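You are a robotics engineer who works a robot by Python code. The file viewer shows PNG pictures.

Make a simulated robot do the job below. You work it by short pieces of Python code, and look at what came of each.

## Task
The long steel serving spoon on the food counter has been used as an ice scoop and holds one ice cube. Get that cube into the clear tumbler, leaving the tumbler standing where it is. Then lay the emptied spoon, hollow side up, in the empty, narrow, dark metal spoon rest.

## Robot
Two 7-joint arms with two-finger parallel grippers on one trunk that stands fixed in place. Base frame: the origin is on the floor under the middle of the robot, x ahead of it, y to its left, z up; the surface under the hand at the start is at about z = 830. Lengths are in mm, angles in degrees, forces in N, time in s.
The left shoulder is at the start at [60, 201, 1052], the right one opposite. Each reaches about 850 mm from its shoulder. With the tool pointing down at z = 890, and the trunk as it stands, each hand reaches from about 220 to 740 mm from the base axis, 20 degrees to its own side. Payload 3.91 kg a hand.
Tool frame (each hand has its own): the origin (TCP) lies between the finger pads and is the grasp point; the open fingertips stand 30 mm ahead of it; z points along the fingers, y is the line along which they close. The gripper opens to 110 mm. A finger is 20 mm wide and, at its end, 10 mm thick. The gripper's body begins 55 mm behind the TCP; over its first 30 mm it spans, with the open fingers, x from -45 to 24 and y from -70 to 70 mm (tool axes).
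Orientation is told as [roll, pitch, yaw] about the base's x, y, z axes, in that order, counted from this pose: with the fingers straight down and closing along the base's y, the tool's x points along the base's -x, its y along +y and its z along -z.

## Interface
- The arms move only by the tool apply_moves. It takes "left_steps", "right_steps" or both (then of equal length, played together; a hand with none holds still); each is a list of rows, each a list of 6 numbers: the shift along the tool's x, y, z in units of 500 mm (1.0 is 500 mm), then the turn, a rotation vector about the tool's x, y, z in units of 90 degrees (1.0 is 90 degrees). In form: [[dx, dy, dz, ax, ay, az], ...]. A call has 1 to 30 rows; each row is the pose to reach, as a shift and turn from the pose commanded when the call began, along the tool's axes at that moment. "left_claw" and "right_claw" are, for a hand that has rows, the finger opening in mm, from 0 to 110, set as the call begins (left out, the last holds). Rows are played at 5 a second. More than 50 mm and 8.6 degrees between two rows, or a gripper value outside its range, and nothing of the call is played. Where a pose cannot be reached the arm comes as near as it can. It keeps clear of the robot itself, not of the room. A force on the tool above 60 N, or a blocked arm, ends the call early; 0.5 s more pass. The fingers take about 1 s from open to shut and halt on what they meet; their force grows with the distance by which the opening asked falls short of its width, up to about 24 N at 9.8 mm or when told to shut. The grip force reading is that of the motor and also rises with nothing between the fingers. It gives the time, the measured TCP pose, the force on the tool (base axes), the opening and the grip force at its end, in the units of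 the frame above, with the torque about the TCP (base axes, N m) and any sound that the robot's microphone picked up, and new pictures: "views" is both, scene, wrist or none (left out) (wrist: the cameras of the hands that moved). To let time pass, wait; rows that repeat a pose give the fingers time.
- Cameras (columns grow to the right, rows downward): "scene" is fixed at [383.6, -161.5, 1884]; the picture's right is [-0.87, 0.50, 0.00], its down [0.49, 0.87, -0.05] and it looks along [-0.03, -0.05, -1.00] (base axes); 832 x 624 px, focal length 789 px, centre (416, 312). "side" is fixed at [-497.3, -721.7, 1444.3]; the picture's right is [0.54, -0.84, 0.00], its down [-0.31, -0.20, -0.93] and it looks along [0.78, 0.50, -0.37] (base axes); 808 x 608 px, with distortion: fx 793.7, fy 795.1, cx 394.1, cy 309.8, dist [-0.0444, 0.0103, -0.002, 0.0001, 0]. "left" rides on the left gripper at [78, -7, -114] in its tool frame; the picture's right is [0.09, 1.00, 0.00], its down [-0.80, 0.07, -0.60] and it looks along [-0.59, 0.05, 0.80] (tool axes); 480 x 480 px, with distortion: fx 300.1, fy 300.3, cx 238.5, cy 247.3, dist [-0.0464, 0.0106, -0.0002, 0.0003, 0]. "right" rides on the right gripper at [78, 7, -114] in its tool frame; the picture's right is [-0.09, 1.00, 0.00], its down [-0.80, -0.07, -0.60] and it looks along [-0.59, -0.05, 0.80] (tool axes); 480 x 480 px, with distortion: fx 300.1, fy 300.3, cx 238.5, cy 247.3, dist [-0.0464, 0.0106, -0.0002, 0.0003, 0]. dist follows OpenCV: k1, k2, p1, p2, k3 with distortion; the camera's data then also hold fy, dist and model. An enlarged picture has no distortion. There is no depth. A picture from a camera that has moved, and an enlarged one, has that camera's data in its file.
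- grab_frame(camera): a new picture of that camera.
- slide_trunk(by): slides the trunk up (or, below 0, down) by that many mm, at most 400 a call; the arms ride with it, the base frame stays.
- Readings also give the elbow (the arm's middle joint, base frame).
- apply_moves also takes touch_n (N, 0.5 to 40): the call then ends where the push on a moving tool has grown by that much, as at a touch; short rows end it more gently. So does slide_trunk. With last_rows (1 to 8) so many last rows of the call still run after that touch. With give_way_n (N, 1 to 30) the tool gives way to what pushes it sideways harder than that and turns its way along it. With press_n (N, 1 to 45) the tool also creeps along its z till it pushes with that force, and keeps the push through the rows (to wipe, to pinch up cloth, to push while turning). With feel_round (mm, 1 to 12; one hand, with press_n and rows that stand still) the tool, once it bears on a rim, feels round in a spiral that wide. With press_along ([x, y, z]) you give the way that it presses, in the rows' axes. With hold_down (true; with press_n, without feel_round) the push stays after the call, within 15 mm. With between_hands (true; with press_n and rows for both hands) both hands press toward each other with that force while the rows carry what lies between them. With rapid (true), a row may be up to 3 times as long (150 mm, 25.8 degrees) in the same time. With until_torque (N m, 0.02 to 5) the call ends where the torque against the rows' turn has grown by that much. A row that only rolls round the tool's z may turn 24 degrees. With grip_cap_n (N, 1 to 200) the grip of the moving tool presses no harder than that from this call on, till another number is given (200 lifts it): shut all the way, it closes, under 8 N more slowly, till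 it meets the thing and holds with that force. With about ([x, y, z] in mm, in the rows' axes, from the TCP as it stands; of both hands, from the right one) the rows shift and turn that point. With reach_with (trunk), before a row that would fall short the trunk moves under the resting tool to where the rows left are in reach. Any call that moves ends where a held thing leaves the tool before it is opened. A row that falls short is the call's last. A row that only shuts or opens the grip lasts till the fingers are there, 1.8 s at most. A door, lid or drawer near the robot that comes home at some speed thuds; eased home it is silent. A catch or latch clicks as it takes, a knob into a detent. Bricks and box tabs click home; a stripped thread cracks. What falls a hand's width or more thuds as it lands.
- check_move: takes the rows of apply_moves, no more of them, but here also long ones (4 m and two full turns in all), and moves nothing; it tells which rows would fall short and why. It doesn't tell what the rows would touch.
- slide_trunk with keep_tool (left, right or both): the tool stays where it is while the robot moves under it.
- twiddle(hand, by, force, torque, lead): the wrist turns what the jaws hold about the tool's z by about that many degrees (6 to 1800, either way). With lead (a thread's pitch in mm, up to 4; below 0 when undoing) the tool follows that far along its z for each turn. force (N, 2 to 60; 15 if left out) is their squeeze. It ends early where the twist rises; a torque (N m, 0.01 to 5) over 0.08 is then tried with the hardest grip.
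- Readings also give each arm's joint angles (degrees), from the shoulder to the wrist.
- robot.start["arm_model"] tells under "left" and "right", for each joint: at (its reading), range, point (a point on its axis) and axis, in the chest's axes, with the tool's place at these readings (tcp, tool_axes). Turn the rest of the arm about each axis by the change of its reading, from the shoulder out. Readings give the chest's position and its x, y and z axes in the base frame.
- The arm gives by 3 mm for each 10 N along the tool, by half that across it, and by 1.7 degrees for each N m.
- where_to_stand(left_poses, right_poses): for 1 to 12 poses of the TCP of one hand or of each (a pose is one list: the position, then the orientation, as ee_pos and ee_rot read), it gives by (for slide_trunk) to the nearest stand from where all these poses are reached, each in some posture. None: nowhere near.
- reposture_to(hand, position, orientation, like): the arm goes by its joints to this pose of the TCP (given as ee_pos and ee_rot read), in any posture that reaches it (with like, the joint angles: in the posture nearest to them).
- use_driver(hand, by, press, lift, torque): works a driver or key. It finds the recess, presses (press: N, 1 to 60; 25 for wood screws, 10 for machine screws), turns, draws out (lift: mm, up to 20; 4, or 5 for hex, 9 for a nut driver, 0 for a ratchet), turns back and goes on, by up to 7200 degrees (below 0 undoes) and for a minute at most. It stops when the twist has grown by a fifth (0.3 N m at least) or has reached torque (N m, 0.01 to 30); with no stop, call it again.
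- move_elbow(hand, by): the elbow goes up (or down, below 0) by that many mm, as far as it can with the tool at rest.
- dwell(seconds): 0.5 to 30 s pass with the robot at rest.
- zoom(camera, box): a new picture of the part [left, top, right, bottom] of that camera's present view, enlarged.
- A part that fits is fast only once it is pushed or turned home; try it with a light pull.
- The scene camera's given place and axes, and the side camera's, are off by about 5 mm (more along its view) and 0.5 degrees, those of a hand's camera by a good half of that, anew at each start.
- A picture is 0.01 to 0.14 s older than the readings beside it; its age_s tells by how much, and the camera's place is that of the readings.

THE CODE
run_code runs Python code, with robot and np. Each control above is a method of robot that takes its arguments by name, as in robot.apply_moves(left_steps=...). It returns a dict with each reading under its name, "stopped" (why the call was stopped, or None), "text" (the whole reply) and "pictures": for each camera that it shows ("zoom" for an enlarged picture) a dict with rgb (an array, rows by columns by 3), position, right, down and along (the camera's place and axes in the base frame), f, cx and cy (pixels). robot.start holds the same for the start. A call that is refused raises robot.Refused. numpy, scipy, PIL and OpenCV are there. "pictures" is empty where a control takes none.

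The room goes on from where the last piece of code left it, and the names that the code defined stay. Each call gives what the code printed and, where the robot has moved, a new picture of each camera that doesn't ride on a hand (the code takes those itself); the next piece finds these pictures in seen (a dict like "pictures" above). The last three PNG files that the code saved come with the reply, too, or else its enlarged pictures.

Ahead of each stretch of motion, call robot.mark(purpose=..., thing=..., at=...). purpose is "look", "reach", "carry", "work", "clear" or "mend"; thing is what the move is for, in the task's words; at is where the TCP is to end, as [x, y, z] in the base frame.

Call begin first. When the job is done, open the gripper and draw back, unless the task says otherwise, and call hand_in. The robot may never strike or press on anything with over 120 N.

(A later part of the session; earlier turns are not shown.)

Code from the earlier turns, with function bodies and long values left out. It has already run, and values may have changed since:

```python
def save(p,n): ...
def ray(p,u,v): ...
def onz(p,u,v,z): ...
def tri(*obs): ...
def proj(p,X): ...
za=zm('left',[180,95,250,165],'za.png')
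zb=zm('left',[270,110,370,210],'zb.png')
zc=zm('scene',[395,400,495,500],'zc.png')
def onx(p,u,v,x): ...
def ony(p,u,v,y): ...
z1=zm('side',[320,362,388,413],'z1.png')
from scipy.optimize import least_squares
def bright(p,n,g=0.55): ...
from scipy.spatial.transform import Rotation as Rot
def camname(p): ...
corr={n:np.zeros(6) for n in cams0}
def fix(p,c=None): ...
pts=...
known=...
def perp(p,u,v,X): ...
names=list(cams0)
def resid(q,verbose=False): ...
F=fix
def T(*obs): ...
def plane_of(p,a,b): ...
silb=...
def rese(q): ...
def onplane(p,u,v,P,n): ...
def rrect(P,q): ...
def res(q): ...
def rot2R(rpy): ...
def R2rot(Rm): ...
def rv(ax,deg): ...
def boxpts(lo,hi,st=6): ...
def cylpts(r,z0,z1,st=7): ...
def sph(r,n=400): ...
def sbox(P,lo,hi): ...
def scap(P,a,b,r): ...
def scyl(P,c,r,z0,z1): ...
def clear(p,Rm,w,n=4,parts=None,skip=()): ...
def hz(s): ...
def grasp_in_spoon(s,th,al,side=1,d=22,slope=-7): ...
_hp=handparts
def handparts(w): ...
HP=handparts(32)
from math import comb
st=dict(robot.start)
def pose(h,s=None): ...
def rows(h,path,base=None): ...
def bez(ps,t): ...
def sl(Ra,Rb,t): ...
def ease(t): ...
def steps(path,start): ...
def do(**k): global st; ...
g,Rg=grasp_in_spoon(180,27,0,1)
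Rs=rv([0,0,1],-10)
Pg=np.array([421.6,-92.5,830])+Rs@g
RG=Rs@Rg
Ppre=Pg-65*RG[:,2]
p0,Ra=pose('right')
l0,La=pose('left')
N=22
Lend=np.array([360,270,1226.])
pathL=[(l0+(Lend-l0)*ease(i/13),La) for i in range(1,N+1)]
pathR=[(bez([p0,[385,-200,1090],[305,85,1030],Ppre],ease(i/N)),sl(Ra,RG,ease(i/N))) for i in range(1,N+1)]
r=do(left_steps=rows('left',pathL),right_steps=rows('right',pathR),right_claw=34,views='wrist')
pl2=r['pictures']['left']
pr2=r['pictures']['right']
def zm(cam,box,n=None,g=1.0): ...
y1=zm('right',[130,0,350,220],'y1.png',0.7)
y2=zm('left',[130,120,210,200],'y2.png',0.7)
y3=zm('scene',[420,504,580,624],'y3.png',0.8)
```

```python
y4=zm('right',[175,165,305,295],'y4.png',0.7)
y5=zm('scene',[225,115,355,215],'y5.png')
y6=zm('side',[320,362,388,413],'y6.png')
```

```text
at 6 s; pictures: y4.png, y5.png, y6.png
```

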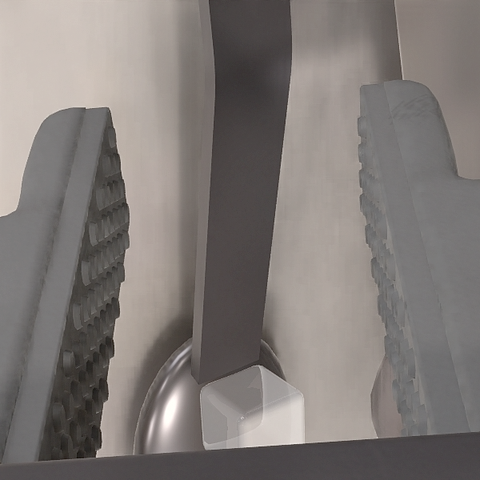

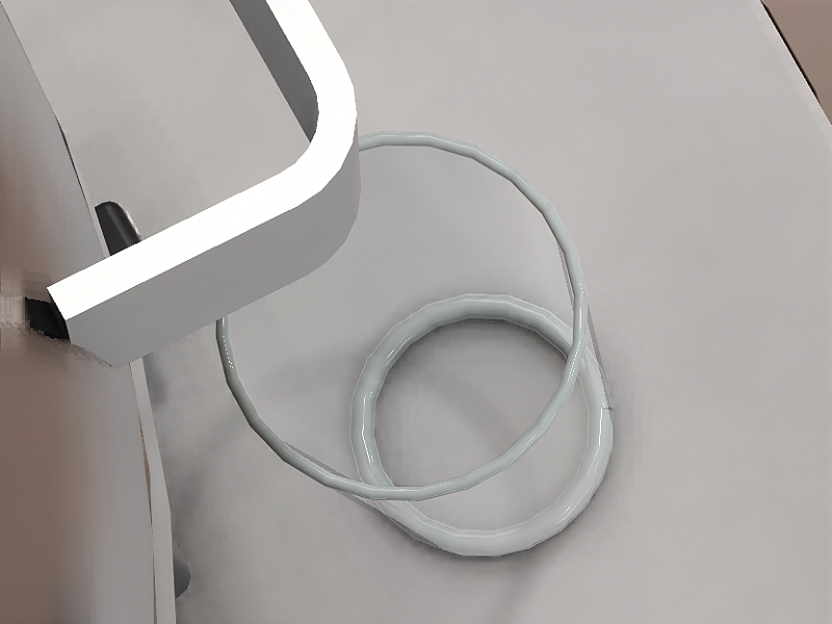

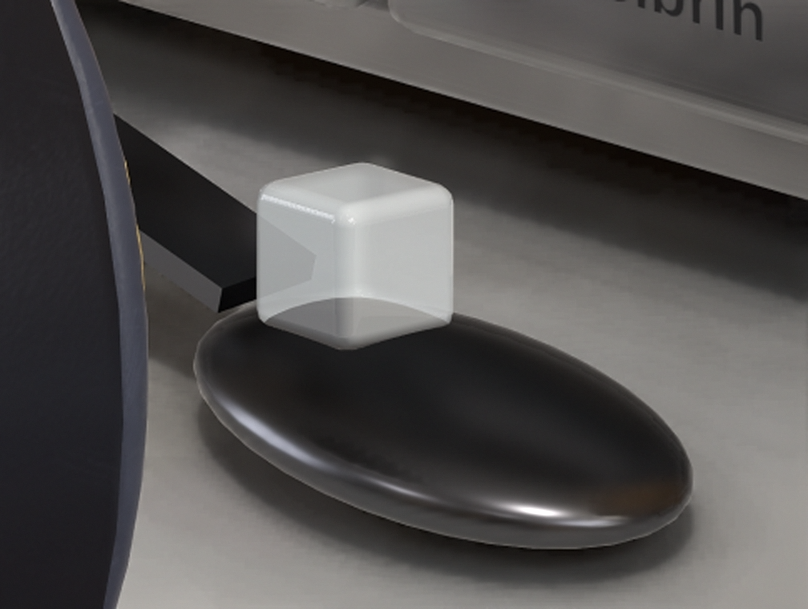

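```python
pts['neckN'].append((y4,200,384));pts['neckF'].append((y4,256,387))
pts['b1N']=[(zb,88,179),(y4,215,75),(y1,226,405)];pts['b1F']=[(zb,75,229),(y4,291,60),(y1,270,397)]
pts['b2N']=[(zb,308,230),(y1,198,130),(y2,180,206)];pts['b2F']=[(zb,290,277),(y1,253,120),(y2,168,264)]
pts['eN']=[(zb,420,236),(y2,369,215),(y3,451,618)];pts['eF']=[(zb,396,281),(y2,360,271)]
pts['rim'].append((y5,402,316));pts['base'].append((y5,481,425))
def toolpt(h,q): p,Rm=pose(h);return p+Rm@np.array(q,float)
known2=[(y4,109,108,toolpt('right',[10,-17.2-0.7,30])),(y4,361,84,toolpt('right',[10,17.2+0.7,30]))]
known+=known2
for k in ('neckN','neckF','b1N','b1F','b2N','b2F','eN','eF','rim','base'): print(k,T(*pts[k]))
rb=least_squares(resid,np.r_[np.concatenate([corr[n] for n in names]),318,-6,830],loss='soft_l1')
for i,n in enumerate(names): corr[n]=rb.x[6*i:6*i+6];print(n,corr[n].round(2))
for k in pts: print(k,T(*pts[k]))
for p,u,v,X in known2: print(perp(F(p),u,v,X))
print('eN bottom',T((zb,414,231),(y2,368,209)))
print('rim radius',np.linalg.norm(onz(F(y5),221,330,935)-onz(F(y5),583,305,935))/2)
print('door lower edge',[onx(F(y1),*q,485).round(1) for q in [(290,0),(333,405)]],[onx(F(y2),*q,485).round(1) for q in [(0,302),(479,340)]])
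```

```text
neckN (array([426.8, -16.1, 849.9]), [1.3, 0.5, 0.7, 1.5])
neckF (array([442.6, -20.7, 851.8]), [1.2, 1.5, 2.1, 3.1])
b1N (array([444.7,  71.8, 862.1]), [0.7, 0.5, 0.3])
b1F (array([460.4,  69.8, 865.3]), [1.2, 0.7, 0.5])
b2N (array([457.5, 152.1, 857.1]), [0.3, 1.4, 1.2])
b2F (array([473.4, 149.6, 860. ]), [0.3, 1.3, 1.1])
eN (array([463.5, 201.4, 835.4]), [0.3, 0.9, 0.6])
eF (array([481.5, 198.8, 833.9]), [0.4, 0.4])
rim (array([ 415.1, -430.6,  934.1]), [0.2, 1.2, 1.3])
base (array([ 415.6, -430.5,  833.3]), [0.7, 0.4, 1.0])
scene [-2.85  0.42 13.29 -0.41 -0.18  0.02]
side [ 1.38 -0.44  4.35 -0.01 -0.09  0.22]
left [ 0.34 -0.56  1.01  0.09 -0.01  0.18]
right [ 0.1   0.35 -1.33  0.12 -0.24  0.1 ]
cube (array([435.5, -32.3, 856.6]), [0.2, 0.4, 0.3])
neckN (array([426.5, -15.6, 849.9]), [1.1, 0.9, 1.0, 1.5])
neckF (array([442.3, -20.2, 851.7]), [1.2, 1.1, 1.6, 2.2])
rim (array([ 413.7, -430.1,  934.1]), [0.4, 0.6, 0.4])
base (array([ 414. , -430. ,  833.3]), [0.3, 0.3, 0.1])
hT (array([ 651.6, -235.8, 1059.1]), [0.0, 0.0])
hB (array([ 651.6, -235.8, 1015.1]), [0.2, 0.2])
scrL (array([ 555.6, -107.4,  870.3]), [0.1, 0.2, 0.2])
scrU (array([ 556.5, -107.3, 1169.2]), [0.0, 0.0])
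panR (array([484.7, -82.9, 901.3]), [0.1, 0.3, 0.1, 0.3])
panL (array([484. , -18.8, 901.7]), [0.0, 0.0])
trimF (array([ 498.8, -106.4,  848. ]), [0.1, 0.1])
trimB (array([ 519.9, -105.5,  847.5]), [0.2, 0.3, 0.2])
b1N (array([445.2,  72.1, 862. ]), [0.2, 0.2, 0.3])
b1F (array([460.9,  70.1, 865.2]), [0.2, 0.2, 0.1])
b2N (array([457.4, 152.4, 856.7]), [0.2, 0.7, 0.6])
b2F (array([473.2, 149.8, 859.8]), [0.1, 0.7, 0.6])
eN (array([463.2, 201.8, 834.4]), [0.1, 0.3, 0.3])
eF (array([481. , 199. , 833.2]), [0.0, 0.0])
[ 0.14  0.26 -0.11]
[-0.15 -0.06 -0.04]
eN bottom (array([463.2, 201. , 829.9]), [0.2, 0.2])
rim radius 34.81987399722514
door lower edge [array([485. , 174.1, 866.6]), array([485. ,  57.3, 866.3])] [array([485. , 103.9, 868. ]), array([485. , 236.8, 866.9])]
at 6 s; pictures: none, as the robot has not moved
```

```python
ne=np.array([onz(F(y3),*q,z) for q,z in [((300,225),866),((337,325),864),((400,490),860),((451,618),834)]])
fe=np.array([onz(F(y3),*q,z) for q,z in [((265,330),865),((320,490),861),((372,620),843)]])
print(ne.round(1),fe.round(1))
xn=np.polyfit(ne[:,1],ne[:,0],1);xf=np.polyfit(fe[:,1],fe[:,0],1);print(xn,xf)
yaw=9.7;n=np.array([np.cos(np.radians(yaw)),-np.sin(np.radians(yaw)),0])
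Pn=[np.polyval(xn,110),110,860];Pf=[np.polyval(xf,110),110,860]
b1=(onplane(F(y4),215,75,Pn,n)+onplane(F(y4),291,60,Pf,n))/2
b2=(onplane(F(y1),198,130,Pn,n)+onplane(F(y1),253,120,Pf,n))/2
print(b1,b2,onplane(F(y4),215,75,Pn,n),onplane(F(y4),291,60,Pf,n))
u=(b2-b1)/np.linalg.norm(b2-b1);slope=np.degrees(np.arcsin(u[2]));print(slope)
Hc=b1+14*u-[0,0,2]
_,Rg=grasp_in_spoon(180,27,0,1,slope=slope);RG=rv([0,0,1],-yaw)@Rg
Pg=Hc-21.5*RG[:,2]
p0,Ra=pose('right');print(Hc,Pg,R2rot(RG),'in tool',Ra.T@(Pg-p0),clear(Pg,RG,28,4))
path=[(p0+(Pg-p0)*ease(i/8),sl(Ra,RG,ease(i/5))) for i in range(1,9)]
print(robot.check_move(right_steps=rows('right',path))['text'])
```

```text
[[445.7  91.5 866. ]
 [449.9 117.1 864. ]
 [456.6 160.  860. ]
 [463.1 201.7 834. ]] [[465.6 109.3 865. ]
 [473.4 150.1 861. ]
 [479.5 189.4 843. ]]
[  0.16 431.37] [  0.17 446.73]
[451.09  73.67 868.31] [464.37 151.36 860.21] [442.81  75.62 868.65] [459.38  71.71 867.96]
-5.862172524458655
[453.44  87.39 864.88] [443.83  88.79 884.06] [ 26.85  -0.63 -97.04] in tool [ 2.38  0.74 68.61] [(5.3, 'finger', 'mw'), (10.3, 'motor', 'doorh'), (12.9, 'rail', 'mw'), (16.3, 'finger', 'counter')]
every row is in reach
at 6 s; pictures: scene, side
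```

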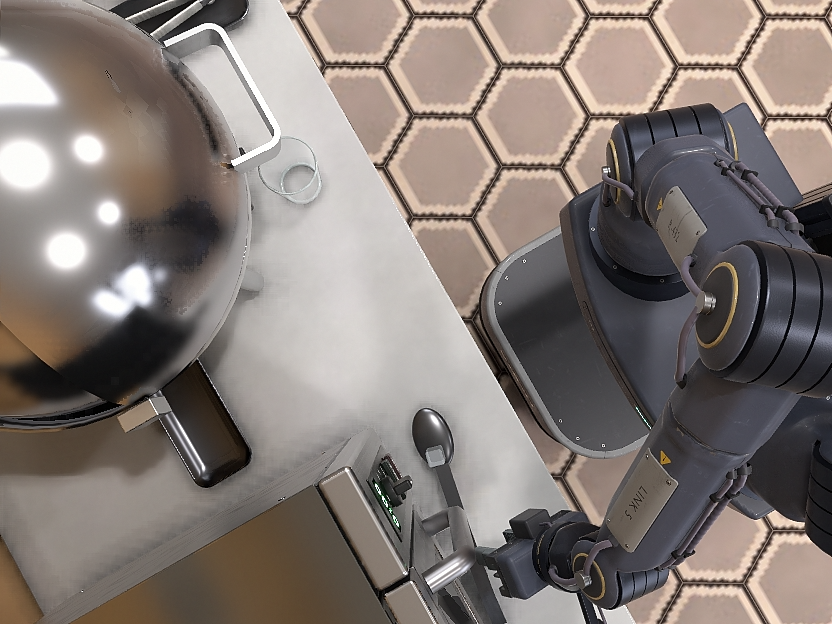

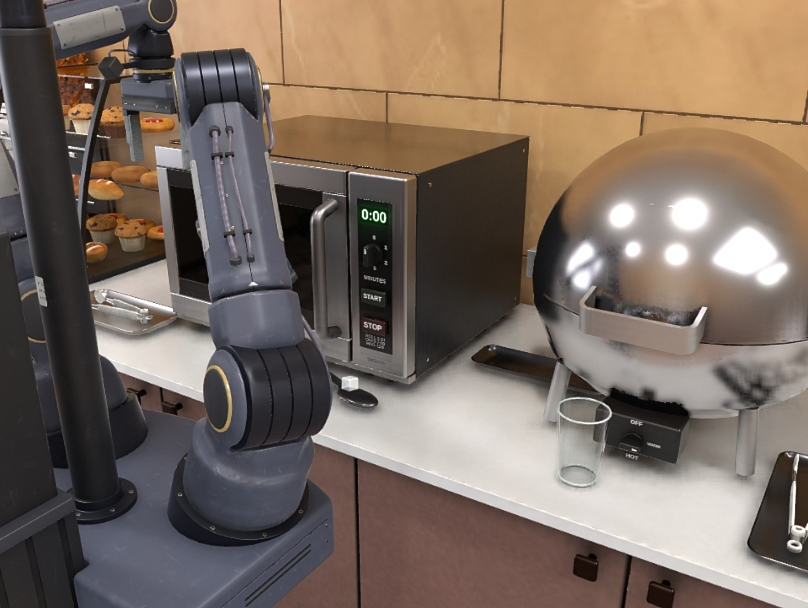

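```python
robot.mark(purpose='reach',thing='serving spoon',at=[float(v) for v in Pg])
r=do(right_steps=rows('right',path),right_claw=29,touch_n=5,views='none')
y7=zm('right',[160,130,320,290],'y7.png',0.7)
y8=zm('scene',[420,504,580,624],'y8.png',0.8)
y9=zm('side',[320,362,388,413],'y9.png')
```

```text
time: 9.0
left_ee_pos: [359.1, 272.0, 1225.7]
left_ee_rot: [-0.1, 0.0, 0.0]
left_ft_force: [-1.7, -0.2, 0.6]
left_moment: [-0.02, 0.01, 0.0]
left_width: 110.0
left_gripper_force: 0.0
left_joint angles: [-26.3, -0.9, -13.7, 83.5, -20.2, 101.3, 9.3]
left_elbow: [56.0, 322.3, 1369.2]
right_ee_pos: [443.8, 88.0, 884.8]
right_ee_rot: [27.2, -0.7, -96.8]
right_ft_force: [0.4, -0.4, 0.2]
right_moment: [0.01, -0.03, 0.01]
right_width: 29.2
right_gripper_force: 0.0
right_joint angles: [-69.4, 61.5, -33.4, 100.0, -16.4, 24.4, 158.5]
right_elbow: [164.3, 4.4, 1300.6]
right joints allow a turn about the tool's z of: [70.0, -360.0]
trunk travel left (down, up): [-496.0, 94.0]
chest position: [1.3, 2.0, 1052.5]
chest axes: [[1.0, 0.0, -0.0013], [0.0, 1.0, -0.0012], [0.0013, 0.0012, 1.0]]
at 9 s; pictures: scene, side, y7.png, y8.png, y9.png
```

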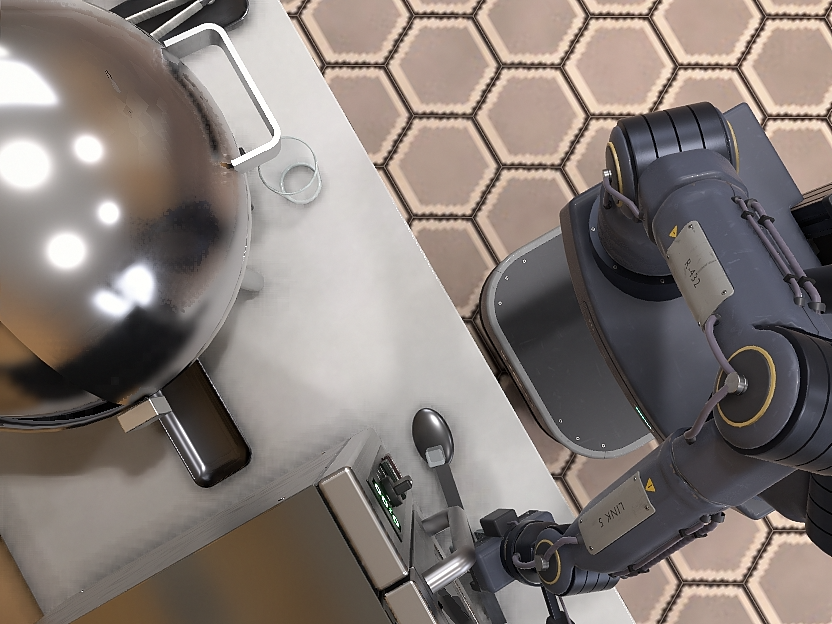

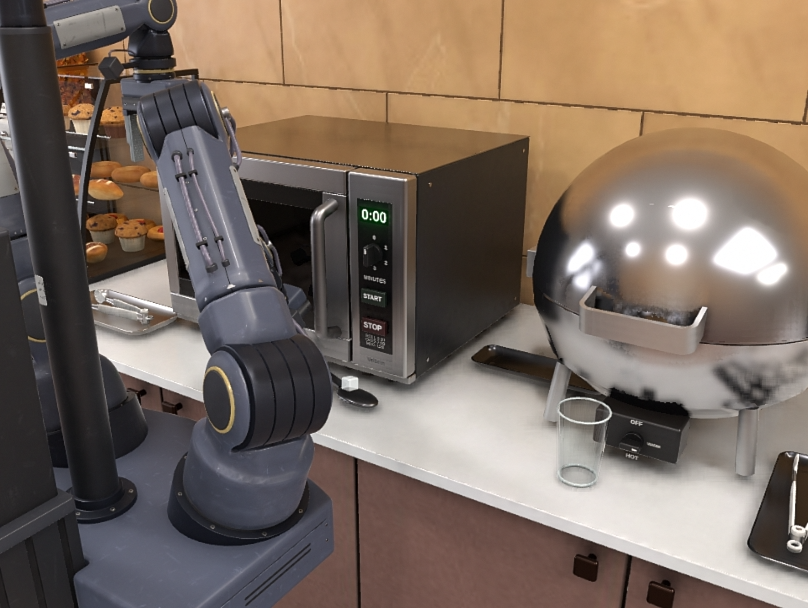

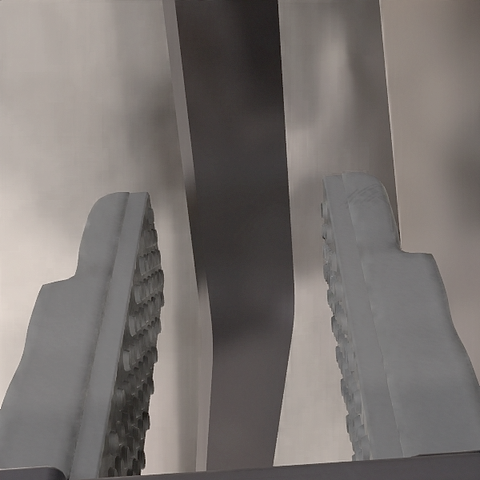

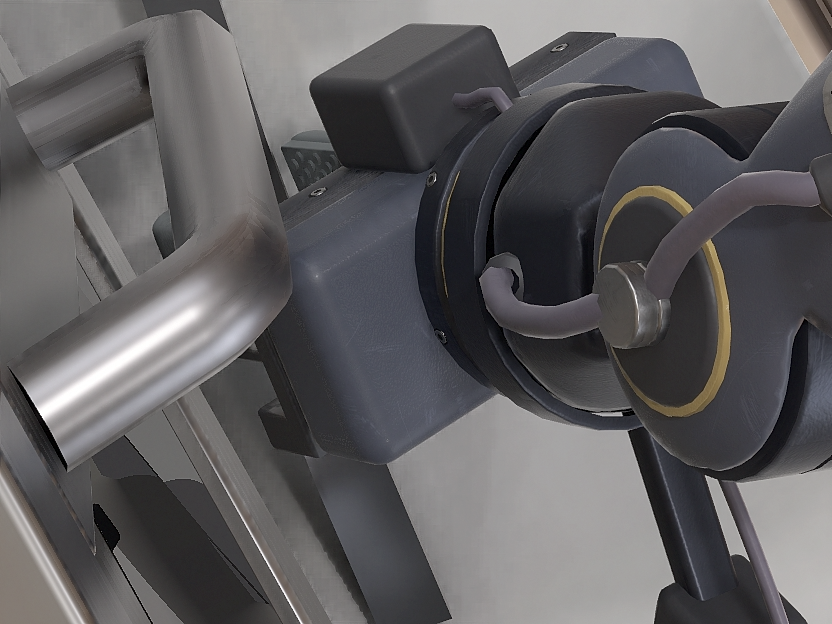

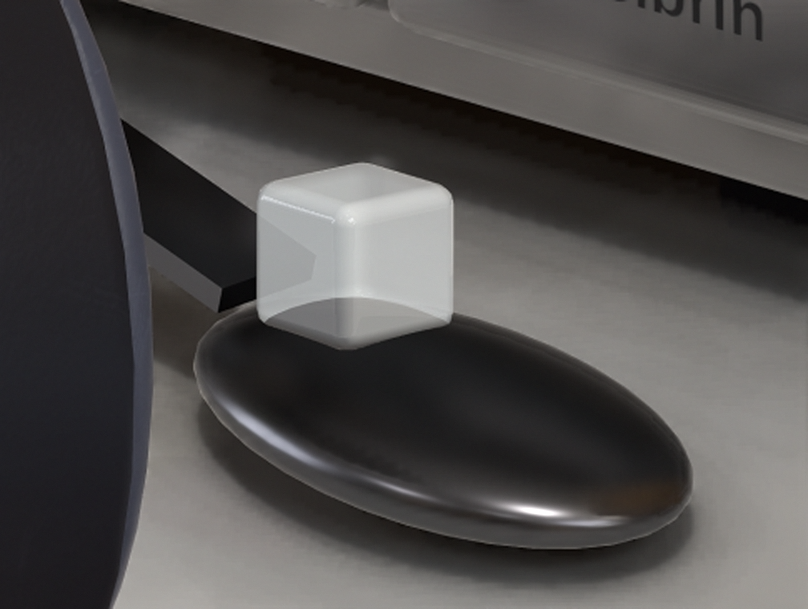

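```python
p0,Ra=pose('right')
def intool(X): return Ra.T@(np.array(X)-p0)
print('b1N',T((y4,215,75),(y7,213,345)),'b1F',T((y4,291,60),(y7,295,312)))
up=np.cross(n,u);up/=np.linalg.norm(up)
for nm,q,dz in [('nt',(175,0),0),('nt',(200,220),0),('nt',(211,310),0),('nb',(163,0),-4),('nb',(187,220),-4),('nb',(197,300),-4),('ft',(278,0),0),('ft',(290,200),0),('ft',(294,290),0)]:
    X=onplane(F(y7),*q,b1+dz*up,up);print(nm,X.round(1),intool(X).round(1))
for q in [(147,193),(325,177)]: print('tip',intool(onplane(F(y7),*q,p0+30*Ra[:,2],Ra[:,2])).round(1))
```

```text
b1N (array([440.4,  80.2, 877.5]), [0.8, 0.8]) b1F (array([459. ,  73.1, 870.8]), [0.8, 0.8])
nt [454.1 129.9 862.6] [43.1 -5.3 21.7]
nt [448.2  95.9 866.1] [ 8.6 -5.5 18.1]
nt [445.4  79.2 867.8] [-8.3 -5.4 16.4]
nb [453.6 129.2 858.6] [42.4 -7.4 25.1]
nb [447.2  94.6 862.2] [ 7.2 -8.  21.2]
nb [444.6  79.5 863.8] [-8.1 -8.  19.6]
ft [470.6 124.5 862.8] [39.6 10.  29.3]
ft [465.   92.3 866.2] [ 7.   9.8 25.9]
ft [461.8  75.2 868. ] [-10.3   9.5  24. ]
tip [  8.6 -15.4  30. ]
tip [ 8.8 16.3 30. ]
at 9 s; pictures: none, as the robot has not moved
```

```python
row=[0,0.4/500,2/500,0,0,0]
r=do(right_steps=[row]*5,right_claw=0,grip_cap_n=7.5)
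a1=zm('side',[320,362,388,413],'a1.png')
a2=zm('right',[160,130,320,290],'a2.png',0.7)
a3=zm('scene',[395,400,495,500],'a3.png')
```

```text
time: 10.5
left_ee_pos: [359.1, 272.0, 1225.8]
left_ee_rot: [-0.1, 0.0, 0.0]
left_ft_force: [0.2, 0.9, -0.5]
left_mean force: [-0.08, -0.14, 0.14]
left_moment: [0.01, 0.04, 0.0]
left_width: 110.0
left_gripper_force: 0.1
left_joint angles: [-26.3, -0.9, -13.6, 83.3, -20.2, 101.5, 9.3]
left_elbow: [54.5, 318.2, 1368.7]
right_ee_pos: [444.6, 88.3, 883.2]
right_ee_rot: [27.1, -0.7, -96.8]
right_ft_force: [-0.1, -0.4, 0.0]
right_mean force: [0.12, -0.16, 0.19]
right_moment: [0.02, 0.02, 0.03]
right_width: 11.1
right_gripper_force: 0.0
right_joint angles: [-69.6, 62.0, -34.3, 99.7, -13.9, 24.2, 156.2]
right_elbow: [163.8, 6.7, 1295.3]
right joints allow a turn about the tool's z of: [70.0, -360.0]
trunk travel left (down, up): [-496.0, 94.0]
chest position: [0.6, 0.6, 1051.8]
chest axes: [[1.0, 0.0, -0.0013], [0.0, 1.0, -0.0012], [0.0013, 0.0012, 1.0]]
at 11 s; pictures: scene, side, a1.png, a2.png, a3.png
```

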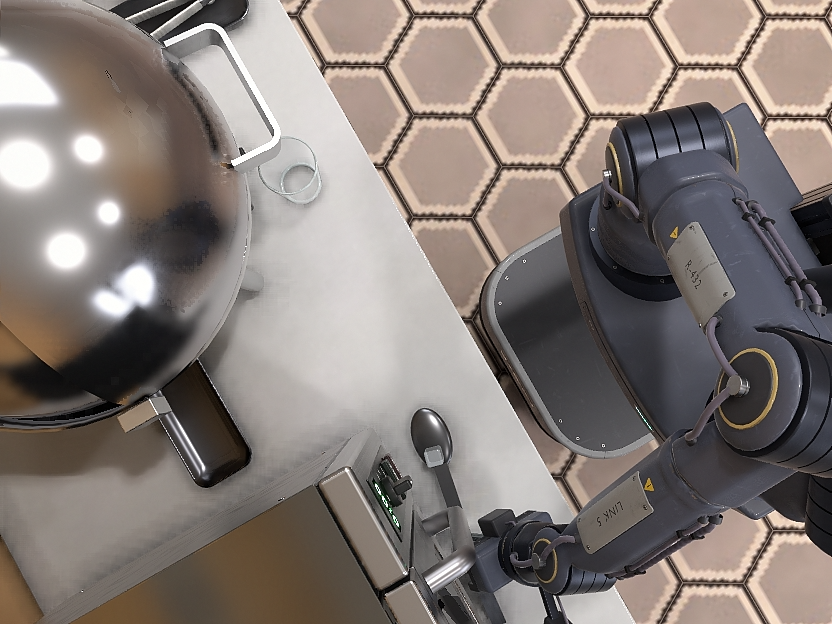

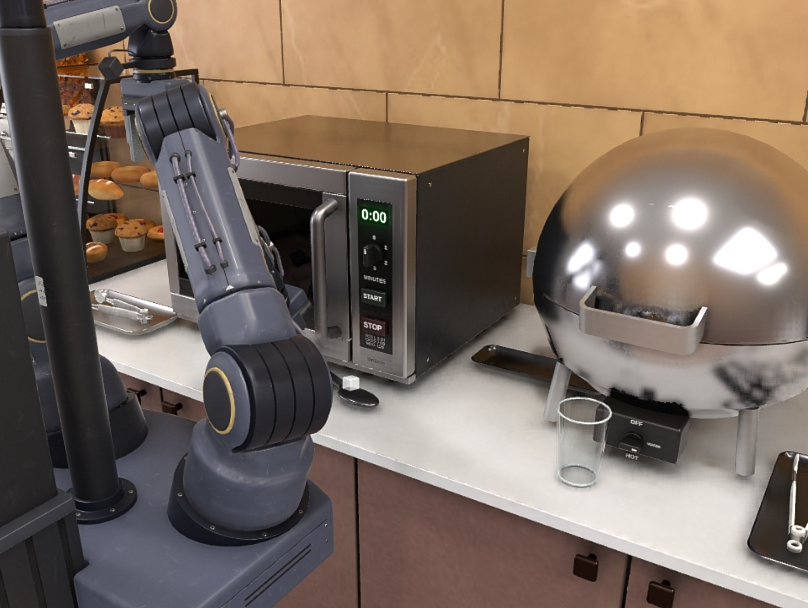

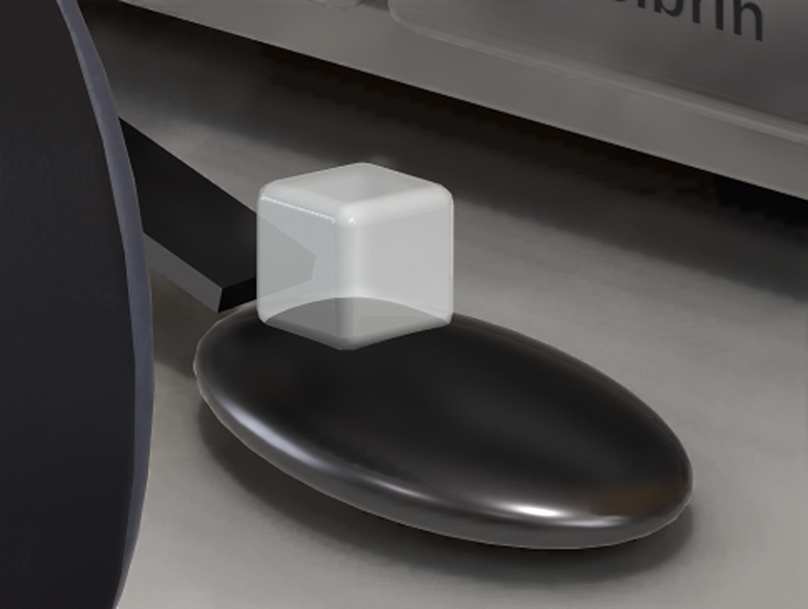

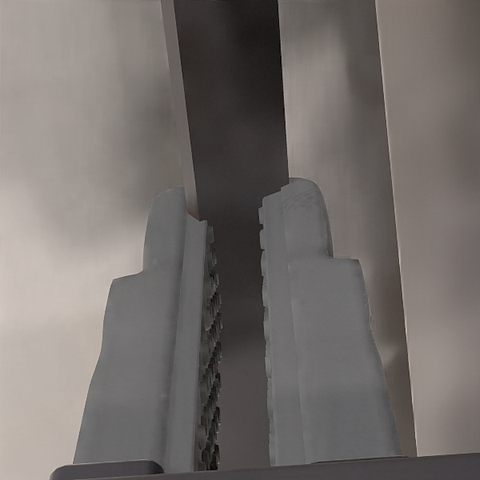

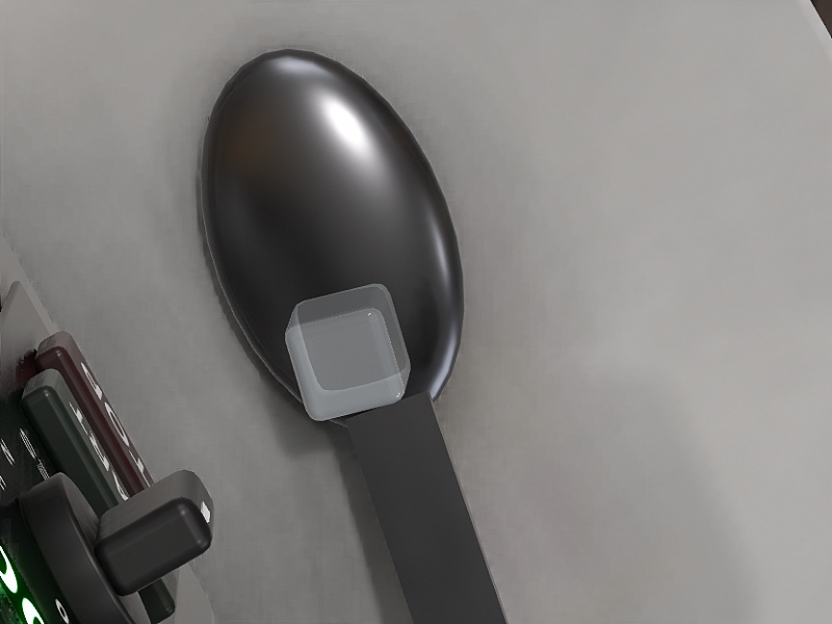

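```python
r=robot.dwell(seconds=0.5);st.update(r);print({k:v for k,v in r.items() if k.startswith('right') or k=='time'})
a4=zm('side',[320,362,388,413],'a1.png')
a5=zm('right',[160,130,320,290],'a2.png',0.7)
a6=zm('scene',[395,400,495,500],'a3.png')
```

```text
{'time': 11.1, 'right_ee_pos': [445.8, 87.0, 883.0], 'right_ee_rot': [26.9, -0.6, -96.9], 'right_ft_force': [0.3, 0.8, -0.5], 'right_mean force': [0.08, 0.18, -0.25], 'right_moment': [0.07, 0.01, -0.02], 'right_width': 7.0, 'right_gripper_force': 17.9, 'right_joint angles': [-69.5, 61.9, -34.2, 99.6, -13.8, 24.3, 156.1], 'right_elbow': [164.0, 5.5, 1299.4]}
at 11 s; pictures: scene, side, a1.png, a2.png, a3.png
```

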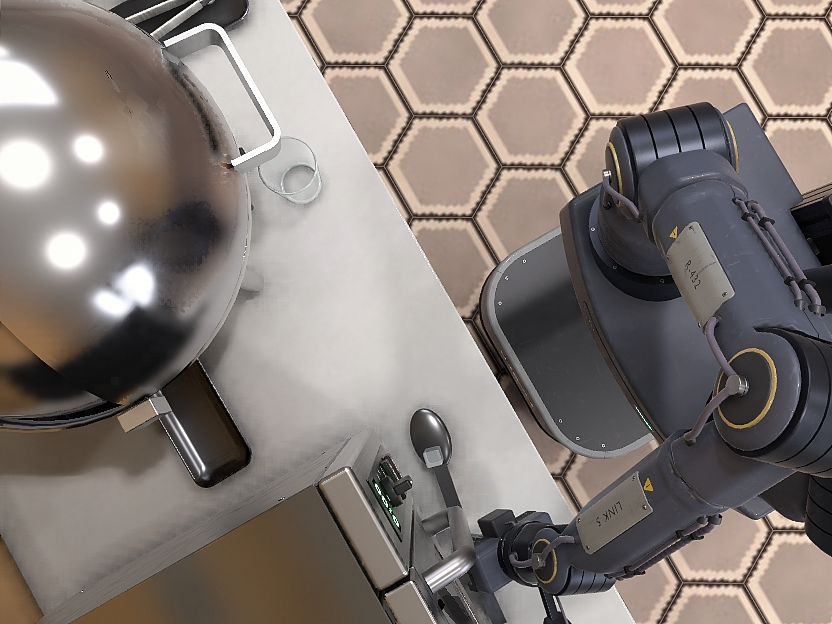

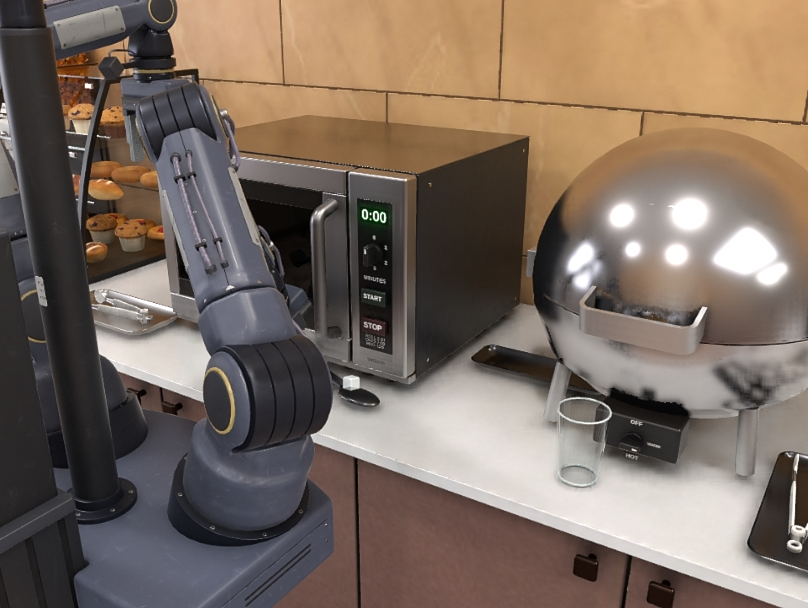

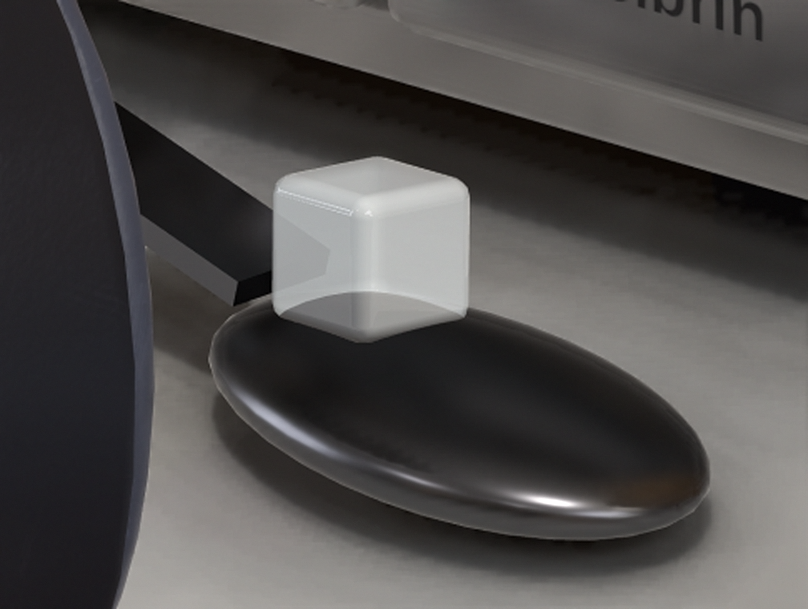

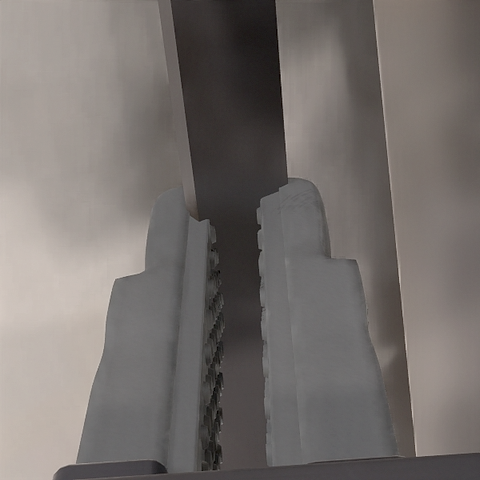

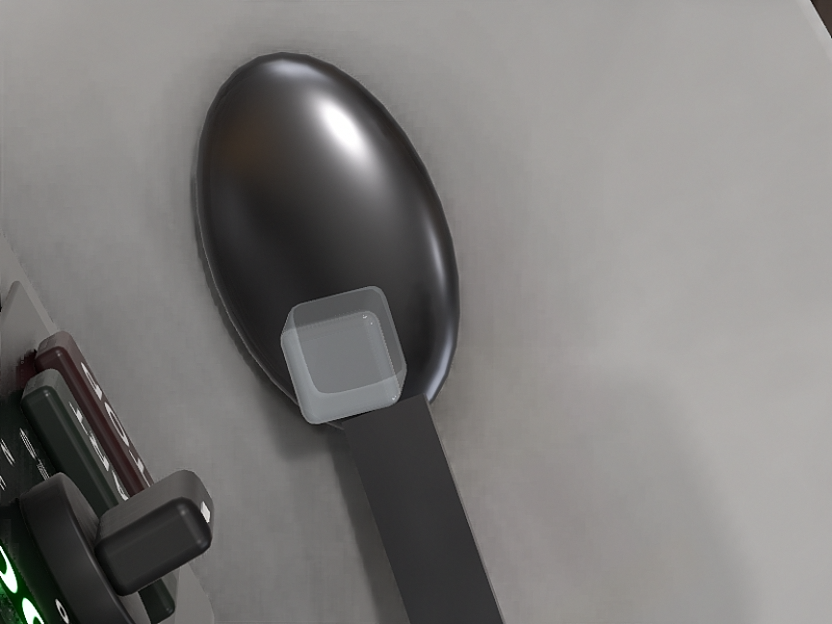

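```python
cs=[(z1,*q) for q in [(258,200),(256,315),(275,182),(350,163),(380,165),(440,183),(455,200),(452,312),(440,325),(365,346),(330,346),(270,325)]]+\
[(zc,*q) for q in [(295,345),(314,405),(335,419),(400,404),(416,362),(401,297),(380,284),(315,299)]]+\
[(za,*q) for q in [(280,200),(335,218),(348,280),(330,322),(315,333),(255,318),(245,255),(260,210)]]
def fitcube(cs,c0,fixsz=None):
    rays=[ray(F(p),u,v) for p,u,v in cs];ids=[id(p) for p,_,_ in cs];U=list(dict.fromkeys(ids))
    def rs(q):
        Rm=Rot.from_euler('ZXY',q[3:6],degrees=True).as_matrix();h,rr=q[6:8];out=[]
        for (o,d),i in zip(rays,ids):
            c=q[:3]+q[8+3*U.index(i):11+3*U.index(i)]
            t=(c-o)@d+np.linspace(-16,16,641);P=(o+t[:,None]*d-c)@Rm
            out.append((sbox(P,[-(h-rr)]*3,[h-rr]*3).min()-rr)/0.15)
        return np.r_[out,q[8:]/0.7,(rr-2)/1]
    e=least_squares(rs,np.r_[c0,-12,0,0,9,2,np.zeros(3*len(U))],diff_step=None)
    Rm=Rot.from_euler('ZXY',e.x[3:6],degrees=True).as_matrix()
    print(e.x[:8],'up',Rm[:,2]*57.3,'rms',np.sqrt(np.mean(e.fun[:len(cs)]**2))*0.15);return e.x,Rm
cq,cR=fitcube(cs,[435.5,-32.3,856.6])
def rese2(q,obs):
    c=q[:3];Rm=Rot.from_euler('ZXY',q[6:9],degrees=True).as_matrix();ax=q[3:6];out=[]
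    for p,u,v in obs:
        o,d=ray(F(p),u,v);o2=Rm.T@(o-c)/ax;d2=Rm.T@d/ax;d2/=np.linalg.norm(d2);e=o2-d2*(o2@d2);n_=np.linalg.norm(e)
        out.append((n_-1)/np.linalg.norm(e/n_/ax))
    return out
ob=silb+[(y4,135,450),(y4,155,380),(y4,190,338),(y4,263,339),(y4,284,375)]
e=least_squares(rese2,[430,-54,842,24,38,8,-10,0,0],args=(ob,),loss='soft_l1',f_scale=0.3);print(e.x,np.sqrt(np.mean(e.fun**2)))
```

```text
[435.48 -32.34 857.48 -14.24  -9.07   8.81  10.21   2.13] up [10.7   6.49 55.92] rms 0.22323089472675287
[428.64 -51.04 839.68  25.75  41.93  12.1  -12.89  -3.28  13.12] 0.40892134689677345
at 11 s; pictures: none, as the robot has not moved
```

```python
a7=zm('right',[200,160,280,240],'a7.png',0.7)
p0,Ra=pose('right')
for q in [(200,221),(189,215),(209,220),(262,198),(288,183)]: print(q,intool(onplane(F(a5),*q,p0+9*Ra[:,0],Ra[:,0])).round(1))
a8=zm('left',[130,120,210,200],'a8.png',0.7)
```

```text
(200, 221) [ 9.  -5.4 20.2]
(189, 215) [ 9.  -7.4 22.7]
(209, 220) [ 9.  -3.9 20.3]
(262, 198) [ 9.   5.2 26.9]
(288, 183) [ 9.  10.  31.9]
at 11 s; pictures: a7.png, a8.png
```

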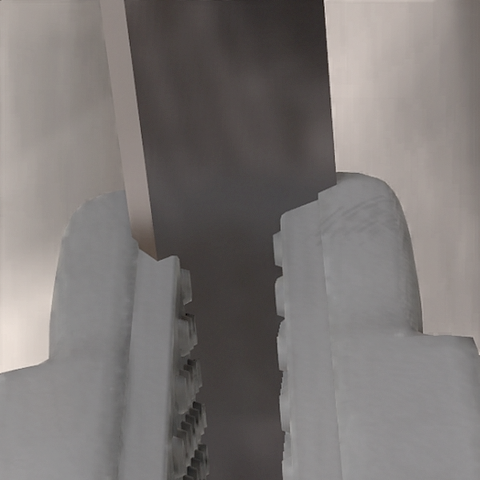

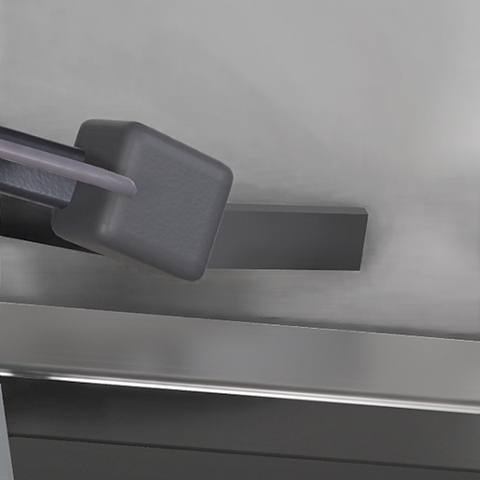

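```python
p0,Ra=pose('right')
c0=np.array([431.2,-52.3,839.8])
def SR(yaw,pitch,roll): return Rot.from_euler('ZXY',[yaw,pitch,roll],degrees=True).as_matrix()
Rs0=SR(-9.2,0,10)
Rt=Rs0.T@Ra;pt=Rs0.T@(p0-c0)
def tool_of(q):
    Rs=SR(*q[3:]);return np.array(q[:3])+Rs@pt,Rs@Rt
def spoon_now():
    p,Rm=pose('right');Rs=Rm@Rt.T;return np.r_[p-Rs@pt,Rot.from_matrix(Rs).as_euler('ZXY',degrees=True)]
print(pt,pt+25.5*Rt[:,2])
qa=np.r_[c0,-9.2,0,10];qb=np.array([425,-52,855,-8.5,2,3])
path=[tool_of(qa+(qb-qa)*ease(i/9)) for i in range(1,10)]
print([clear(p,Rm,8,1)[0] for p,Rm in path[::2]])
def do(**k):
    r=robot.apply_moves(**k);st.update(r);print('\n'.join(l for l in r['text'].split('\n') if not l.startswith(('left','chest axes','trunk'))));return r
robot.mark(purpose='carry',thing='serving spoon with the ice cube',at=[362,-312,1015])
r=do(right_steps=rows('right',path),right_claw=0,grip_cap_n=200)
b1_=zm('side',[310,345,398,411],'a1.png')
b2_=zm('right',[200,160,280,240],'a2.png',0.7)
b3_=zm('scene',[395,400,495,500],'a3.png')
print(spoon_now())
```

```text
[-15.24 139.84  41.18] [  0.07 140.07  20.79]
[(8.0, 'motor', 'doorh'), (10.2, 'motor', 'doorh'), (14.2, 'motor', 'doorh'), (18.5, 'motor', 'doorh'), (20.5, 'motor', 'doorh')]
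time: 13.3
right_ee_pos: [431.2, 87.9, 899.5]
right_ee_rot: [34.2, 1.0, -96.3]
right_ft_force: [0.0, 0.2, -1.0]
right_moment: [0.11, 0.0, -0.01]
right_width: 7.0
right_gripper_force: 17.6
right_joint angles: [-82.2, 65.2, -45.5, 105.7, -0.4, 17.2, 150.1]
right_elbow: [101.0, 34.6, 1288.8]
right joints allow a turn about the tool's z of: [70.0, -360.0]
chest position: [0.5, 0.7, 1051.8]
[423.82 -50.92 853.05  -8.51   1.89   2.77]
at 13 s; pictures: scene, side, a1.png, a2.png, a3.png
```

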